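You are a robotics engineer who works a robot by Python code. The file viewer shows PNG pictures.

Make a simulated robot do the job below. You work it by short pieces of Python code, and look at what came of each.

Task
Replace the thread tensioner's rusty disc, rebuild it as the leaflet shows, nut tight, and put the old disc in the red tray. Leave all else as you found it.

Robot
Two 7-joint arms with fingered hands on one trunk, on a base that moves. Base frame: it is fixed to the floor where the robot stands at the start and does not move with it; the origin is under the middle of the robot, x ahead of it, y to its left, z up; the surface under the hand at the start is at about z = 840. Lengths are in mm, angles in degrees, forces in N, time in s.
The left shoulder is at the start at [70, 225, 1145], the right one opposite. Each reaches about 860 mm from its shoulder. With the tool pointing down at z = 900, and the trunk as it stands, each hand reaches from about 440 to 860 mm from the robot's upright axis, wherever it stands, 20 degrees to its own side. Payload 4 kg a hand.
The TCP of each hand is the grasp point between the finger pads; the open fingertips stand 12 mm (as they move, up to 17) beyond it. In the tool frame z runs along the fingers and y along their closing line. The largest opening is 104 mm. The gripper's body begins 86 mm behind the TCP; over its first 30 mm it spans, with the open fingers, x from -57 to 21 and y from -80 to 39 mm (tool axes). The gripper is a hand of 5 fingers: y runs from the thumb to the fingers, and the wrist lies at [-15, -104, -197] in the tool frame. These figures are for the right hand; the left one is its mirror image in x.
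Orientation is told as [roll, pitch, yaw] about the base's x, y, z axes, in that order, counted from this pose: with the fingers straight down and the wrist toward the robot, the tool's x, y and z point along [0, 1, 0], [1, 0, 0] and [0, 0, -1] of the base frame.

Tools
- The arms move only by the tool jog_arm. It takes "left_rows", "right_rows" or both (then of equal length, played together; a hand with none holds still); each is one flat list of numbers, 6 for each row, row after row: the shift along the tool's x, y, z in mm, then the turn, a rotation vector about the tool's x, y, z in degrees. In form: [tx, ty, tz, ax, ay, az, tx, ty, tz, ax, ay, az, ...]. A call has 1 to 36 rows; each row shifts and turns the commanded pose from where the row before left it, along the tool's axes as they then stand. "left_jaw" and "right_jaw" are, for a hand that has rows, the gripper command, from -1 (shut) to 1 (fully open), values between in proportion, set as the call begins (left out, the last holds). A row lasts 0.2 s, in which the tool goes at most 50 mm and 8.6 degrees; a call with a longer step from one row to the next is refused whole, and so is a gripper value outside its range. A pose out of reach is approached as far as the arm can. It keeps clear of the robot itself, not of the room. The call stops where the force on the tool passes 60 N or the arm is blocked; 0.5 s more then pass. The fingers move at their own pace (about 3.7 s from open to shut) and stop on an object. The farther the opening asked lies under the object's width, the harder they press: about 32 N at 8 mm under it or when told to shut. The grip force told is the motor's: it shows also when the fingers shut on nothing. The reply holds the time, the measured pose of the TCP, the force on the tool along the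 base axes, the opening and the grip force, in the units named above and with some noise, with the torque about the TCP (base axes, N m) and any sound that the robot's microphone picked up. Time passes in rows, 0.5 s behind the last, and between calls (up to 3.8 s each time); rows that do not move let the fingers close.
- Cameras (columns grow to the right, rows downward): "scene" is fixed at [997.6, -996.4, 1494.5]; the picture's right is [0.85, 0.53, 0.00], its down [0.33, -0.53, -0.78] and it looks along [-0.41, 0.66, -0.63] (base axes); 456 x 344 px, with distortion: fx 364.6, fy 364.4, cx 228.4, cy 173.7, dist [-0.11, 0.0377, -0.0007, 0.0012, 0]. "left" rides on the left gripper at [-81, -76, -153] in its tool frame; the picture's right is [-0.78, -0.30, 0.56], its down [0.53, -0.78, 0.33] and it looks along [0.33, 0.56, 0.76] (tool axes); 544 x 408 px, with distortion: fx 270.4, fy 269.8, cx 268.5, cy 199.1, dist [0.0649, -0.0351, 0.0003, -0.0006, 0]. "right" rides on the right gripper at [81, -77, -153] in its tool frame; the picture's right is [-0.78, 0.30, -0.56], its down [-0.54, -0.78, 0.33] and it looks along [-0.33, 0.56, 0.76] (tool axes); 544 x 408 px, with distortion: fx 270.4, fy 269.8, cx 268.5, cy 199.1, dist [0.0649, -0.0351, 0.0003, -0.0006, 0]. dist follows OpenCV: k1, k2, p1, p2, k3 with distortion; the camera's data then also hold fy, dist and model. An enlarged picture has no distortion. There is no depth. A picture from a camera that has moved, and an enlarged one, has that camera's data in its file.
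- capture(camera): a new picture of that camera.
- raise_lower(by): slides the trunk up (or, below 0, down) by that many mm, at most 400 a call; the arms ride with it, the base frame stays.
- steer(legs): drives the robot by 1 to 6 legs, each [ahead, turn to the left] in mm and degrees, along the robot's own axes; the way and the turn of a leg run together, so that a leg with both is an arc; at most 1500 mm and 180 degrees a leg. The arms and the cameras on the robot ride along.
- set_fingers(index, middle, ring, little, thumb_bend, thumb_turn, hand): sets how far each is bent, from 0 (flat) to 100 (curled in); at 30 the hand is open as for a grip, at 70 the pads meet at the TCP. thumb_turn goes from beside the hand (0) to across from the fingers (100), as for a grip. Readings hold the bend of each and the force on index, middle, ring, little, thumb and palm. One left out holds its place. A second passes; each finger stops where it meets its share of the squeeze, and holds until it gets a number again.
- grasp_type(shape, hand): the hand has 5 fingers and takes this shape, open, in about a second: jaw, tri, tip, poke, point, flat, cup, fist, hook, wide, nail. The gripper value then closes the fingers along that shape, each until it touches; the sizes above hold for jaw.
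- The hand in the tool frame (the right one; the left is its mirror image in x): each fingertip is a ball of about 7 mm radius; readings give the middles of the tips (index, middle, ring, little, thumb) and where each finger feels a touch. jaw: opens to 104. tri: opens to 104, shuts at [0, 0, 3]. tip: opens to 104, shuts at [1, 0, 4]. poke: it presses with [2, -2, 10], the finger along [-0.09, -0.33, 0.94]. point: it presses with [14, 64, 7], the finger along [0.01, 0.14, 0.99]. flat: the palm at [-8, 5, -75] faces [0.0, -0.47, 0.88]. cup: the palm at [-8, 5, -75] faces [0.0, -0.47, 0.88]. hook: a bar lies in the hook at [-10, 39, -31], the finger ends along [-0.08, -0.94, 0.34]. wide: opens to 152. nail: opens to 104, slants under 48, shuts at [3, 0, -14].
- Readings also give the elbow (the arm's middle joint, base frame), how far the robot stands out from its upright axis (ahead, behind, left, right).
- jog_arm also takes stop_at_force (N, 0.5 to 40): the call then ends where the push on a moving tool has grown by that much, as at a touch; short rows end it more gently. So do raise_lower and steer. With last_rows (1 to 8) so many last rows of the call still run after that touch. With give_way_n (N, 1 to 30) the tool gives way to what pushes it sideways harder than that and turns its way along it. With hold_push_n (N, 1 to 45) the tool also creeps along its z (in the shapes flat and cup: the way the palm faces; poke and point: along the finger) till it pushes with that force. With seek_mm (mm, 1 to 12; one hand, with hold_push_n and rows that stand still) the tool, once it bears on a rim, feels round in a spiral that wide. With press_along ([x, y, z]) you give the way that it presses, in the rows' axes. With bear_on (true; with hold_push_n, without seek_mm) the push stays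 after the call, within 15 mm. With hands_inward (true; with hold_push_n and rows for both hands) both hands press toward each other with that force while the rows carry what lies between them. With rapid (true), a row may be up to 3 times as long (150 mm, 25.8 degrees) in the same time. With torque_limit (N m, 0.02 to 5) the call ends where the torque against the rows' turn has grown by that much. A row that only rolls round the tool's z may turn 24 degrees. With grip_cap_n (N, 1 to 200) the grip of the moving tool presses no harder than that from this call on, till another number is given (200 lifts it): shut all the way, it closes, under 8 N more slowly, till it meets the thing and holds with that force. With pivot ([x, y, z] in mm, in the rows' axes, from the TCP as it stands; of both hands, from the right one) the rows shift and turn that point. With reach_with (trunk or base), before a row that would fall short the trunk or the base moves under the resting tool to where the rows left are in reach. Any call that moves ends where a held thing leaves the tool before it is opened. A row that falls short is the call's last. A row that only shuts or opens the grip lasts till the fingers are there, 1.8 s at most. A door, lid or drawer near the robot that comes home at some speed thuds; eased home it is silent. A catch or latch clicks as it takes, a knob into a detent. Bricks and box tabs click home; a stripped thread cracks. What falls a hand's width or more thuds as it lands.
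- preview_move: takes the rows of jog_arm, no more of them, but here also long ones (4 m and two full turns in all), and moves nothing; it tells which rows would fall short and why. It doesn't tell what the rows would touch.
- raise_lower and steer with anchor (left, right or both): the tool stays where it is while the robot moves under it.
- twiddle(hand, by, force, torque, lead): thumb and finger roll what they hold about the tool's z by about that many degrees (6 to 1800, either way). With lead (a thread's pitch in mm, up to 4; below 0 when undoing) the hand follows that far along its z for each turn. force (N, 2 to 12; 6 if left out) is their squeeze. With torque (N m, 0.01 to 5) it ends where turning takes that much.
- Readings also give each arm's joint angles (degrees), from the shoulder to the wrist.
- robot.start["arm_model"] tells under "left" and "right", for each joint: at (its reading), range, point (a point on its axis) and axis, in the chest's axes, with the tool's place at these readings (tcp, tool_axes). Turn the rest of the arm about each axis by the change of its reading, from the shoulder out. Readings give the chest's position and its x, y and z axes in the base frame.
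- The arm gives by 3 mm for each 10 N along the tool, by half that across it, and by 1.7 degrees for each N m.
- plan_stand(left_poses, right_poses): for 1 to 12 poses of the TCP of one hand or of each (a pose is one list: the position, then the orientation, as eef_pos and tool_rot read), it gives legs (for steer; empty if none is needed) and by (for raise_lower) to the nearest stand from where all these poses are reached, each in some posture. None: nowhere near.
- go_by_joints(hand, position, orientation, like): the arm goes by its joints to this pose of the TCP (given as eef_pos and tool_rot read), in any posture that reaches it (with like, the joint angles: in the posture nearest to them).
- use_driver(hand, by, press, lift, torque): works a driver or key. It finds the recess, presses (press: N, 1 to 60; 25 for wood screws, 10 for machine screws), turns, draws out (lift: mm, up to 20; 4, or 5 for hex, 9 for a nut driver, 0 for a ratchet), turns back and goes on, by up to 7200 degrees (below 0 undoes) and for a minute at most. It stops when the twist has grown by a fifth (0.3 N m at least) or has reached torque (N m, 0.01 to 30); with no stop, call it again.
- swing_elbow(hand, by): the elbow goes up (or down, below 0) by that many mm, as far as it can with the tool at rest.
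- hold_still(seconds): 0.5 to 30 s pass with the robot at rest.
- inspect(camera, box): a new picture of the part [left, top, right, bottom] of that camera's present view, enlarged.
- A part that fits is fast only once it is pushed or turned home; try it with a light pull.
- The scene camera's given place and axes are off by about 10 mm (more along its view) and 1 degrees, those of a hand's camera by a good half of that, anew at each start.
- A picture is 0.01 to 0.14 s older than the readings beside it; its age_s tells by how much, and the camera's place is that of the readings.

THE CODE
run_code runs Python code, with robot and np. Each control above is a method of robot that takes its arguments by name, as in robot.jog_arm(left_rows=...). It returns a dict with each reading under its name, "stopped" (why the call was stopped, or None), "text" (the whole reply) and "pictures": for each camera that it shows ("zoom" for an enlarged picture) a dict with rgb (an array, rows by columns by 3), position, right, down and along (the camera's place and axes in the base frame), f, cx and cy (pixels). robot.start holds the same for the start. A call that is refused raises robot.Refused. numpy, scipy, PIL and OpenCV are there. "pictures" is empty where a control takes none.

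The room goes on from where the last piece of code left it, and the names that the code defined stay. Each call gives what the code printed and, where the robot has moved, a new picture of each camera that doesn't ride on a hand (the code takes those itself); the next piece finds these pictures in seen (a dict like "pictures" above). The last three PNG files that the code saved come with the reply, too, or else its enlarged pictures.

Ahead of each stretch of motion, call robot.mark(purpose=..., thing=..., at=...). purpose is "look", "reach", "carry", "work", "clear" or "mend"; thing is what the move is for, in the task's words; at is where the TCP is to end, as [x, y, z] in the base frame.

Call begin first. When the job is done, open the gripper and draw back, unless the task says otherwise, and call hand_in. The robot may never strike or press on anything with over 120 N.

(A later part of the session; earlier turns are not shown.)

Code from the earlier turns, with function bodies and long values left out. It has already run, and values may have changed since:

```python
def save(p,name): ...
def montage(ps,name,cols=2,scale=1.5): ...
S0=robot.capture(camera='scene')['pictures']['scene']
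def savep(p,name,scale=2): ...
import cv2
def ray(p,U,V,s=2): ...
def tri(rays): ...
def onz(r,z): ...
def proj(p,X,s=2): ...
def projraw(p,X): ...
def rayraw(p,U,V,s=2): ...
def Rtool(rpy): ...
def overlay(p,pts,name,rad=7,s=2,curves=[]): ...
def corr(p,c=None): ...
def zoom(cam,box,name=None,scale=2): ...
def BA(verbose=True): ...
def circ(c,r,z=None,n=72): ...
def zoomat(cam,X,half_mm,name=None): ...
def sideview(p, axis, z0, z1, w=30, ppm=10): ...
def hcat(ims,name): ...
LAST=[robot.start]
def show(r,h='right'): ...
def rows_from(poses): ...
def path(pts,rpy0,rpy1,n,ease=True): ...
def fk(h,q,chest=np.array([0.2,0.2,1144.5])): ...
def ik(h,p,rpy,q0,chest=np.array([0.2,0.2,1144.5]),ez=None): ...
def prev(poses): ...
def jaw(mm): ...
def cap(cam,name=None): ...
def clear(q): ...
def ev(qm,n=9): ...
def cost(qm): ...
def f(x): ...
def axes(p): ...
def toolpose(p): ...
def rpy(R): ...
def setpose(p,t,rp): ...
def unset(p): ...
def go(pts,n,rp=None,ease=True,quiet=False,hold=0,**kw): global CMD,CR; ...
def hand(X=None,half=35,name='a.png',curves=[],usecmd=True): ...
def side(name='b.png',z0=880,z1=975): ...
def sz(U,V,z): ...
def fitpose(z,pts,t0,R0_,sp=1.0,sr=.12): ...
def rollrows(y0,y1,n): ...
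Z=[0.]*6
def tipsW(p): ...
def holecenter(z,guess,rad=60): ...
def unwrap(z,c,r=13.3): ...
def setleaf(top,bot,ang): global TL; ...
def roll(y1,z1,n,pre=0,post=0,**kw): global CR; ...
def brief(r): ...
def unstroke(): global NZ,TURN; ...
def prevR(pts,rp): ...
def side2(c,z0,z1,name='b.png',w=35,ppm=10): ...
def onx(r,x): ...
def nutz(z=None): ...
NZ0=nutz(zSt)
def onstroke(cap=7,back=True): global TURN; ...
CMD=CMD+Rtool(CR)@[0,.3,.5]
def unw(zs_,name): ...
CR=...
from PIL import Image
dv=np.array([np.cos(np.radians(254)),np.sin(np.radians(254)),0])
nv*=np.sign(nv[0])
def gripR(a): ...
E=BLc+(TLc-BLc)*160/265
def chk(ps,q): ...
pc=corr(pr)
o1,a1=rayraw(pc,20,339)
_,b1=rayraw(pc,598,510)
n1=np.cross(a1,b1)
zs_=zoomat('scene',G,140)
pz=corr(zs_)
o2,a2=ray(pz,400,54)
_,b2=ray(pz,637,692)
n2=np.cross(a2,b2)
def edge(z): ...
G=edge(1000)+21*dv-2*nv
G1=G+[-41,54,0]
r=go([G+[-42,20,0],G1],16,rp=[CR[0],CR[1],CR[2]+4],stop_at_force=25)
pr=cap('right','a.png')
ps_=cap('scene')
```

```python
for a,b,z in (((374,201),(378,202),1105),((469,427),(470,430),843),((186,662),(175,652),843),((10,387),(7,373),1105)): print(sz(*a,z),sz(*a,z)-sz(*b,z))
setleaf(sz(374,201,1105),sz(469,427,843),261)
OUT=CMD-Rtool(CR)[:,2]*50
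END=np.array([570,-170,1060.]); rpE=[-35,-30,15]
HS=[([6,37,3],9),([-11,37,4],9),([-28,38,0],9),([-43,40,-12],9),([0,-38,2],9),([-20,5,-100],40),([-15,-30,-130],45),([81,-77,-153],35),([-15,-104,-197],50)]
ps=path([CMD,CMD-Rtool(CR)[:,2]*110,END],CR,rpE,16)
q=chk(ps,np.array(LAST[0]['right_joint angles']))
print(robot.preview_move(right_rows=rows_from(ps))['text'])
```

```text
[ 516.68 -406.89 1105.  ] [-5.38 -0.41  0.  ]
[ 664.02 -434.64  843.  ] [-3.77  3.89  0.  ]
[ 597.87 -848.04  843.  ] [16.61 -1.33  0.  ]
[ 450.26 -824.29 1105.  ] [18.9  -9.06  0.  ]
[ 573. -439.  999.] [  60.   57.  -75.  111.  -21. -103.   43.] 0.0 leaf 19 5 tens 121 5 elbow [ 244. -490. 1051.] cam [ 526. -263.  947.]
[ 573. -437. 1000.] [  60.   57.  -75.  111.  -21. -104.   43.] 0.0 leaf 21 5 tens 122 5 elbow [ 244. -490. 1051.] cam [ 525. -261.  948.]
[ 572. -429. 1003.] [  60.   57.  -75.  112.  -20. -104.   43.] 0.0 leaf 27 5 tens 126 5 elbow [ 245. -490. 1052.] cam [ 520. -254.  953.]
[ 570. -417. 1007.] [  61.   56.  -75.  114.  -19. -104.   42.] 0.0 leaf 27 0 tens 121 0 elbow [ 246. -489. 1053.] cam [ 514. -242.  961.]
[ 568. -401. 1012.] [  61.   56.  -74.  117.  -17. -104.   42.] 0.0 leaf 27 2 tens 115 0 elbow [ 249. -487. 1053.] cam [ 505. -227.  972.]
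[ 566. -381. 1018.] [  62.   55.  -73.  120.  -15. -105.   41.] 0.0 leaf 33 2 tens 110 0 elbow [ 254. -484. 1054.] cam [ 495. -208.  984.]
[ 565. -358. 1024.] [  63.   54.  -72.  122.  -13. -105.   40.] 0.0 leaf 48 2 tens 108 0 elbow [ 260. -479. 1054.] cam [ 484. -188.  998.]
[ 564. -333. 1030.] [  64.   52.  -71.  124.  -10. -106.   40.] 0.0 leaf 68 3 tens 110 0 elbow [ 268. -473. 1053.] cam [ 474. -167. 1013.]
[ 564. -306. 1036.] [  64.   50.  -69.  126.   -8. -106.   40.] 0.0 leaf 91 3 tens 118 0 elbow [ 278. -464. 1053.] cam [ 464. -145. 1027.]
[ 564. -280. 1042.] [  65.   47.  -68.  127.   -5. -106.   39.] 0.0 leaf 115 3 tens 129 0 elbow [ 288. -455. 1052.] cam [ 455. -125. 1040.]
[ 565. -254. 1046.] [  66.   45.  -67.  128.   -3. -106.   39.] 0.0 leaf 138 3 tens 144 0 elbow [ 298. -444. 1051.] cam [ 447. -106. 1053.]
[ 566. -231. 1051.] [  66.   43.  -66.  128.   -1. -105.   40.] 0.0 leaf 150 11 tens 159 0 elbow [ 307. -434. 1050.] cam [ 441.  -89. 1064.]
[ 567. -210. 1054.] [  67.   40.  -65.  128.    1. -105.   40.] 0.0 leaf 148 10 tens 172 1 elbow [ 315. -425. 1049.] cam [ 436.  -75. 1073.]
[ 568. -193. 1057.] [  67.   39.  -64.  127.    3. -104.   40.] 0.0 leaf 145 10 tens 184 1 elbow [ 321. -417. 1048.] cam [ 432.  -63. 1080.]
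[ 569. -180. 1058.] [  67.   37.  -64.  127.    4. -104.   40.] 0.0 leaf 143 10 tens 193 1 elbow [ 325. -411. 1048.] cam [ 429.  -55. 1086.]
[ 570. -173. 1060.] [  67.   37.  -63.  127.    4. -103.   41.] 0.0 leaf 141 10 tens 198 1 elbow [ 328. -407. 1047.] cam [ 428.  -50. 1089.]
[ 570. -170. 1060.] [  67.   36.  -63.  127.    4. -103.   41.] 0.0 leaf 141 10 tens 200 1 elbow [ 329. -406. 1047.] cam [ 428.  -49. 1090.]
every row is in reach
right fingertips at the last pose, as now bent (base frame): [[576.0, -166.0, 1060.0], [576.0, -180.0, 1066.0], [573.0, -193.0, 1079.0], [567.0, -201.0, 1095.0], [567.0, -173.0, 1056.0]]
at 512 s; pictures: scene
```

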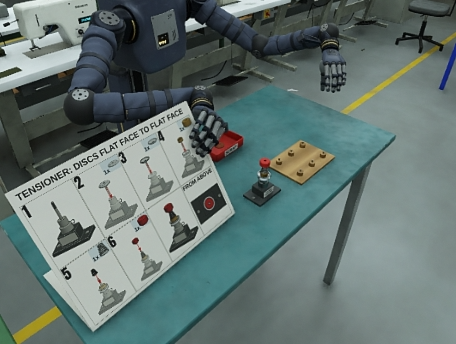

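```python
END=np.array([570,-180,1080.])
robot.mark(purpose="clear",thing="leaflet",at=[float(v) for v in END])
ps=path([CMD,CMD-Rtool(CR)[:,2]*110,END],CR,rpE,15)
r=robot.jog_arm(right_rows=Z*5+rows_from(ps),right_jaw=1); CMD=END.copy(); CR=list(rpE); show(r)
zoom('scene',[185,110,345,215],'a.png'); side('b.png'); ps_=cap('scene')
Image.fromarray(np.hstack([cv2.resize(S0['rgb'],None,fx=2,fy=2,interpolation=cv2.INTER_CUBIC),cv2.resize(ps_['rgb'],None,fx=2,fy=2,interpolation=cv2.INTER_CUBIC)])).save('c.png'); print(nutz()-NZ0)
```

```text
t 517.7 stopped: None
  eef_pos [568.9, -180.2, 1081.5]
  tool_rot [-35.2, -30.0, 15.1]
  contact_force [0.2, 0.6, 0.2]
  moment [0.02, 0.0, 0.0]
  finger_gap 96.2
  gripper_force 0.2
  finger forces [0.0, 0.0, 0.1, 0.0, 0.0, 0.1]
  fingertips [[6.2, 59.3, 3.3], [-10.2, 59.2, 4.9], [-27.6, 58.3, 0.0], [-43.2, 56.8, -19.1], [0.5, -58.5, 2.2]]
  elbow [330.4, -411.0, 1056.2]
  | right joints allow a turn about the tool's z of: [20.0, -240.0]
-0.15999999999985448
at 521 s; pictures: scene, a.png, b.png, c.png
```

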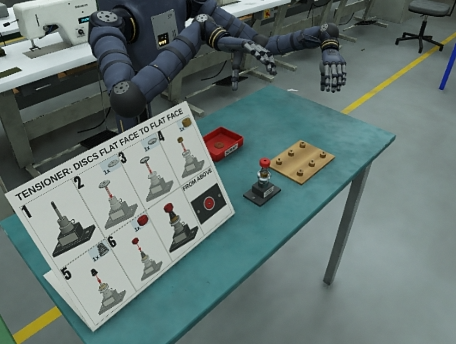

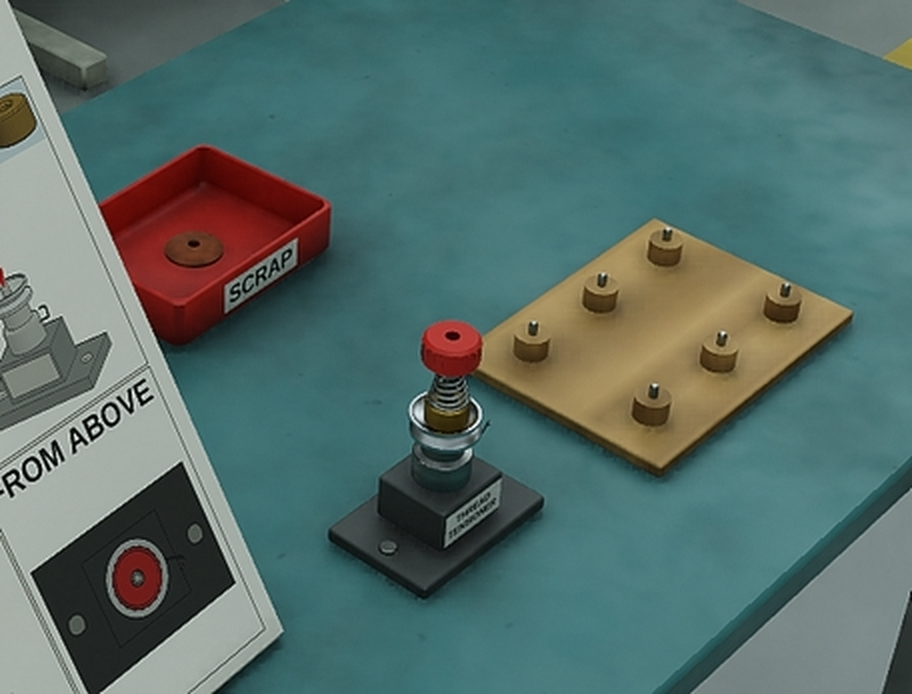

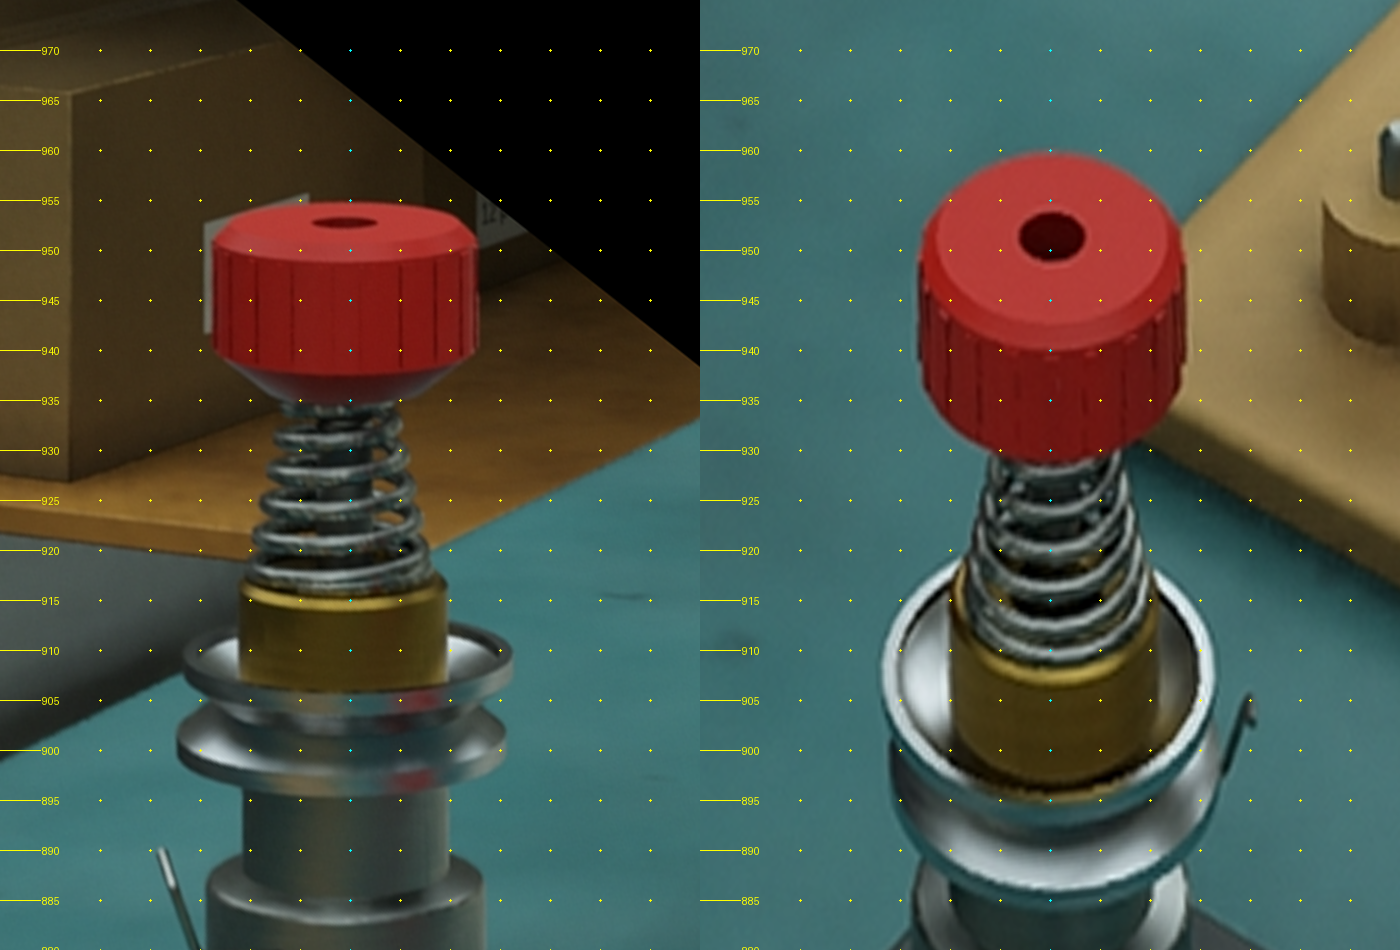

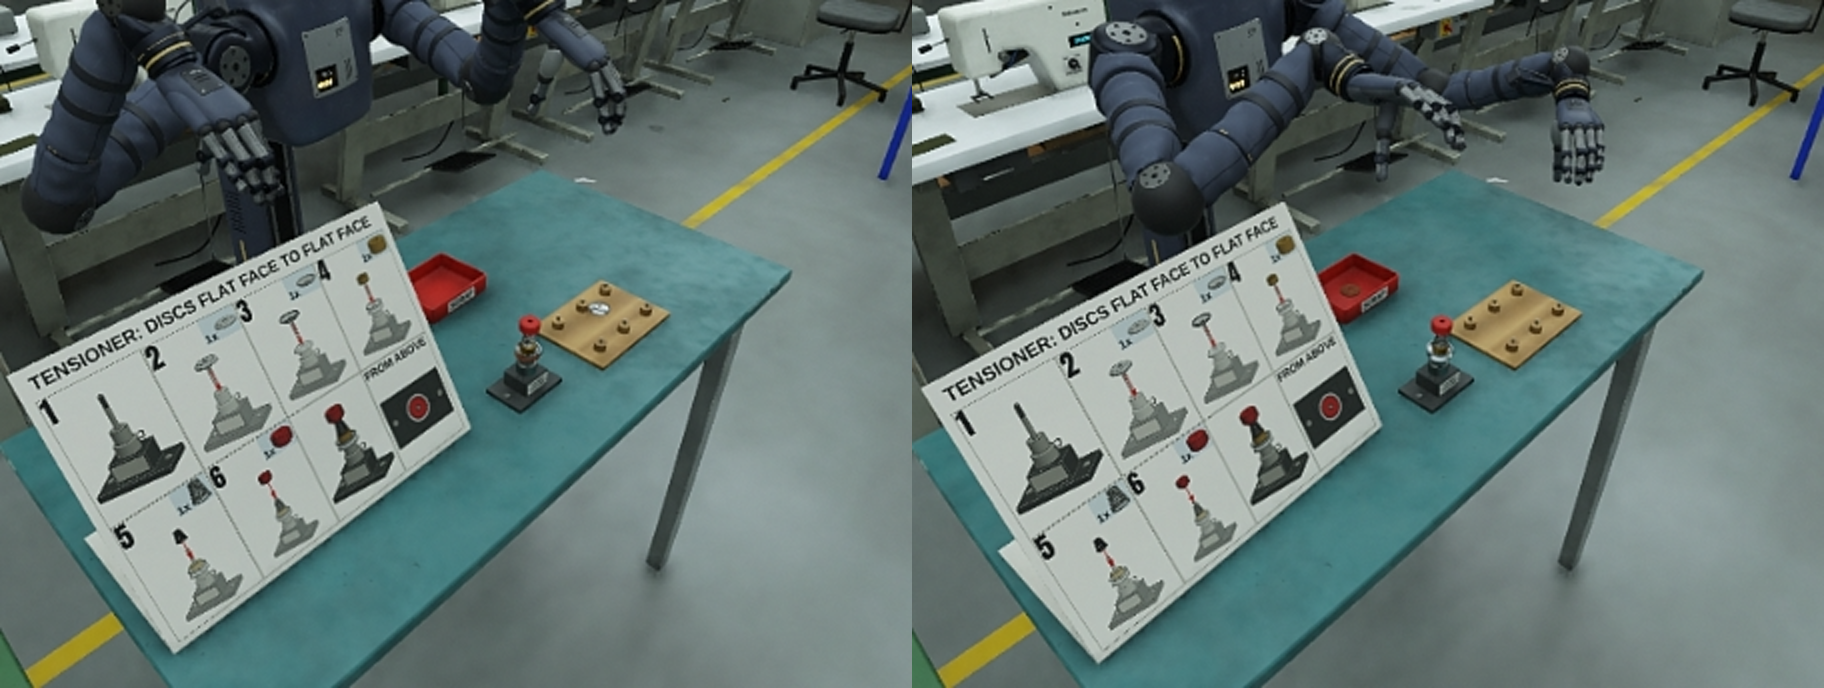

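Request:
hand_in()

```text
Handed in.
```

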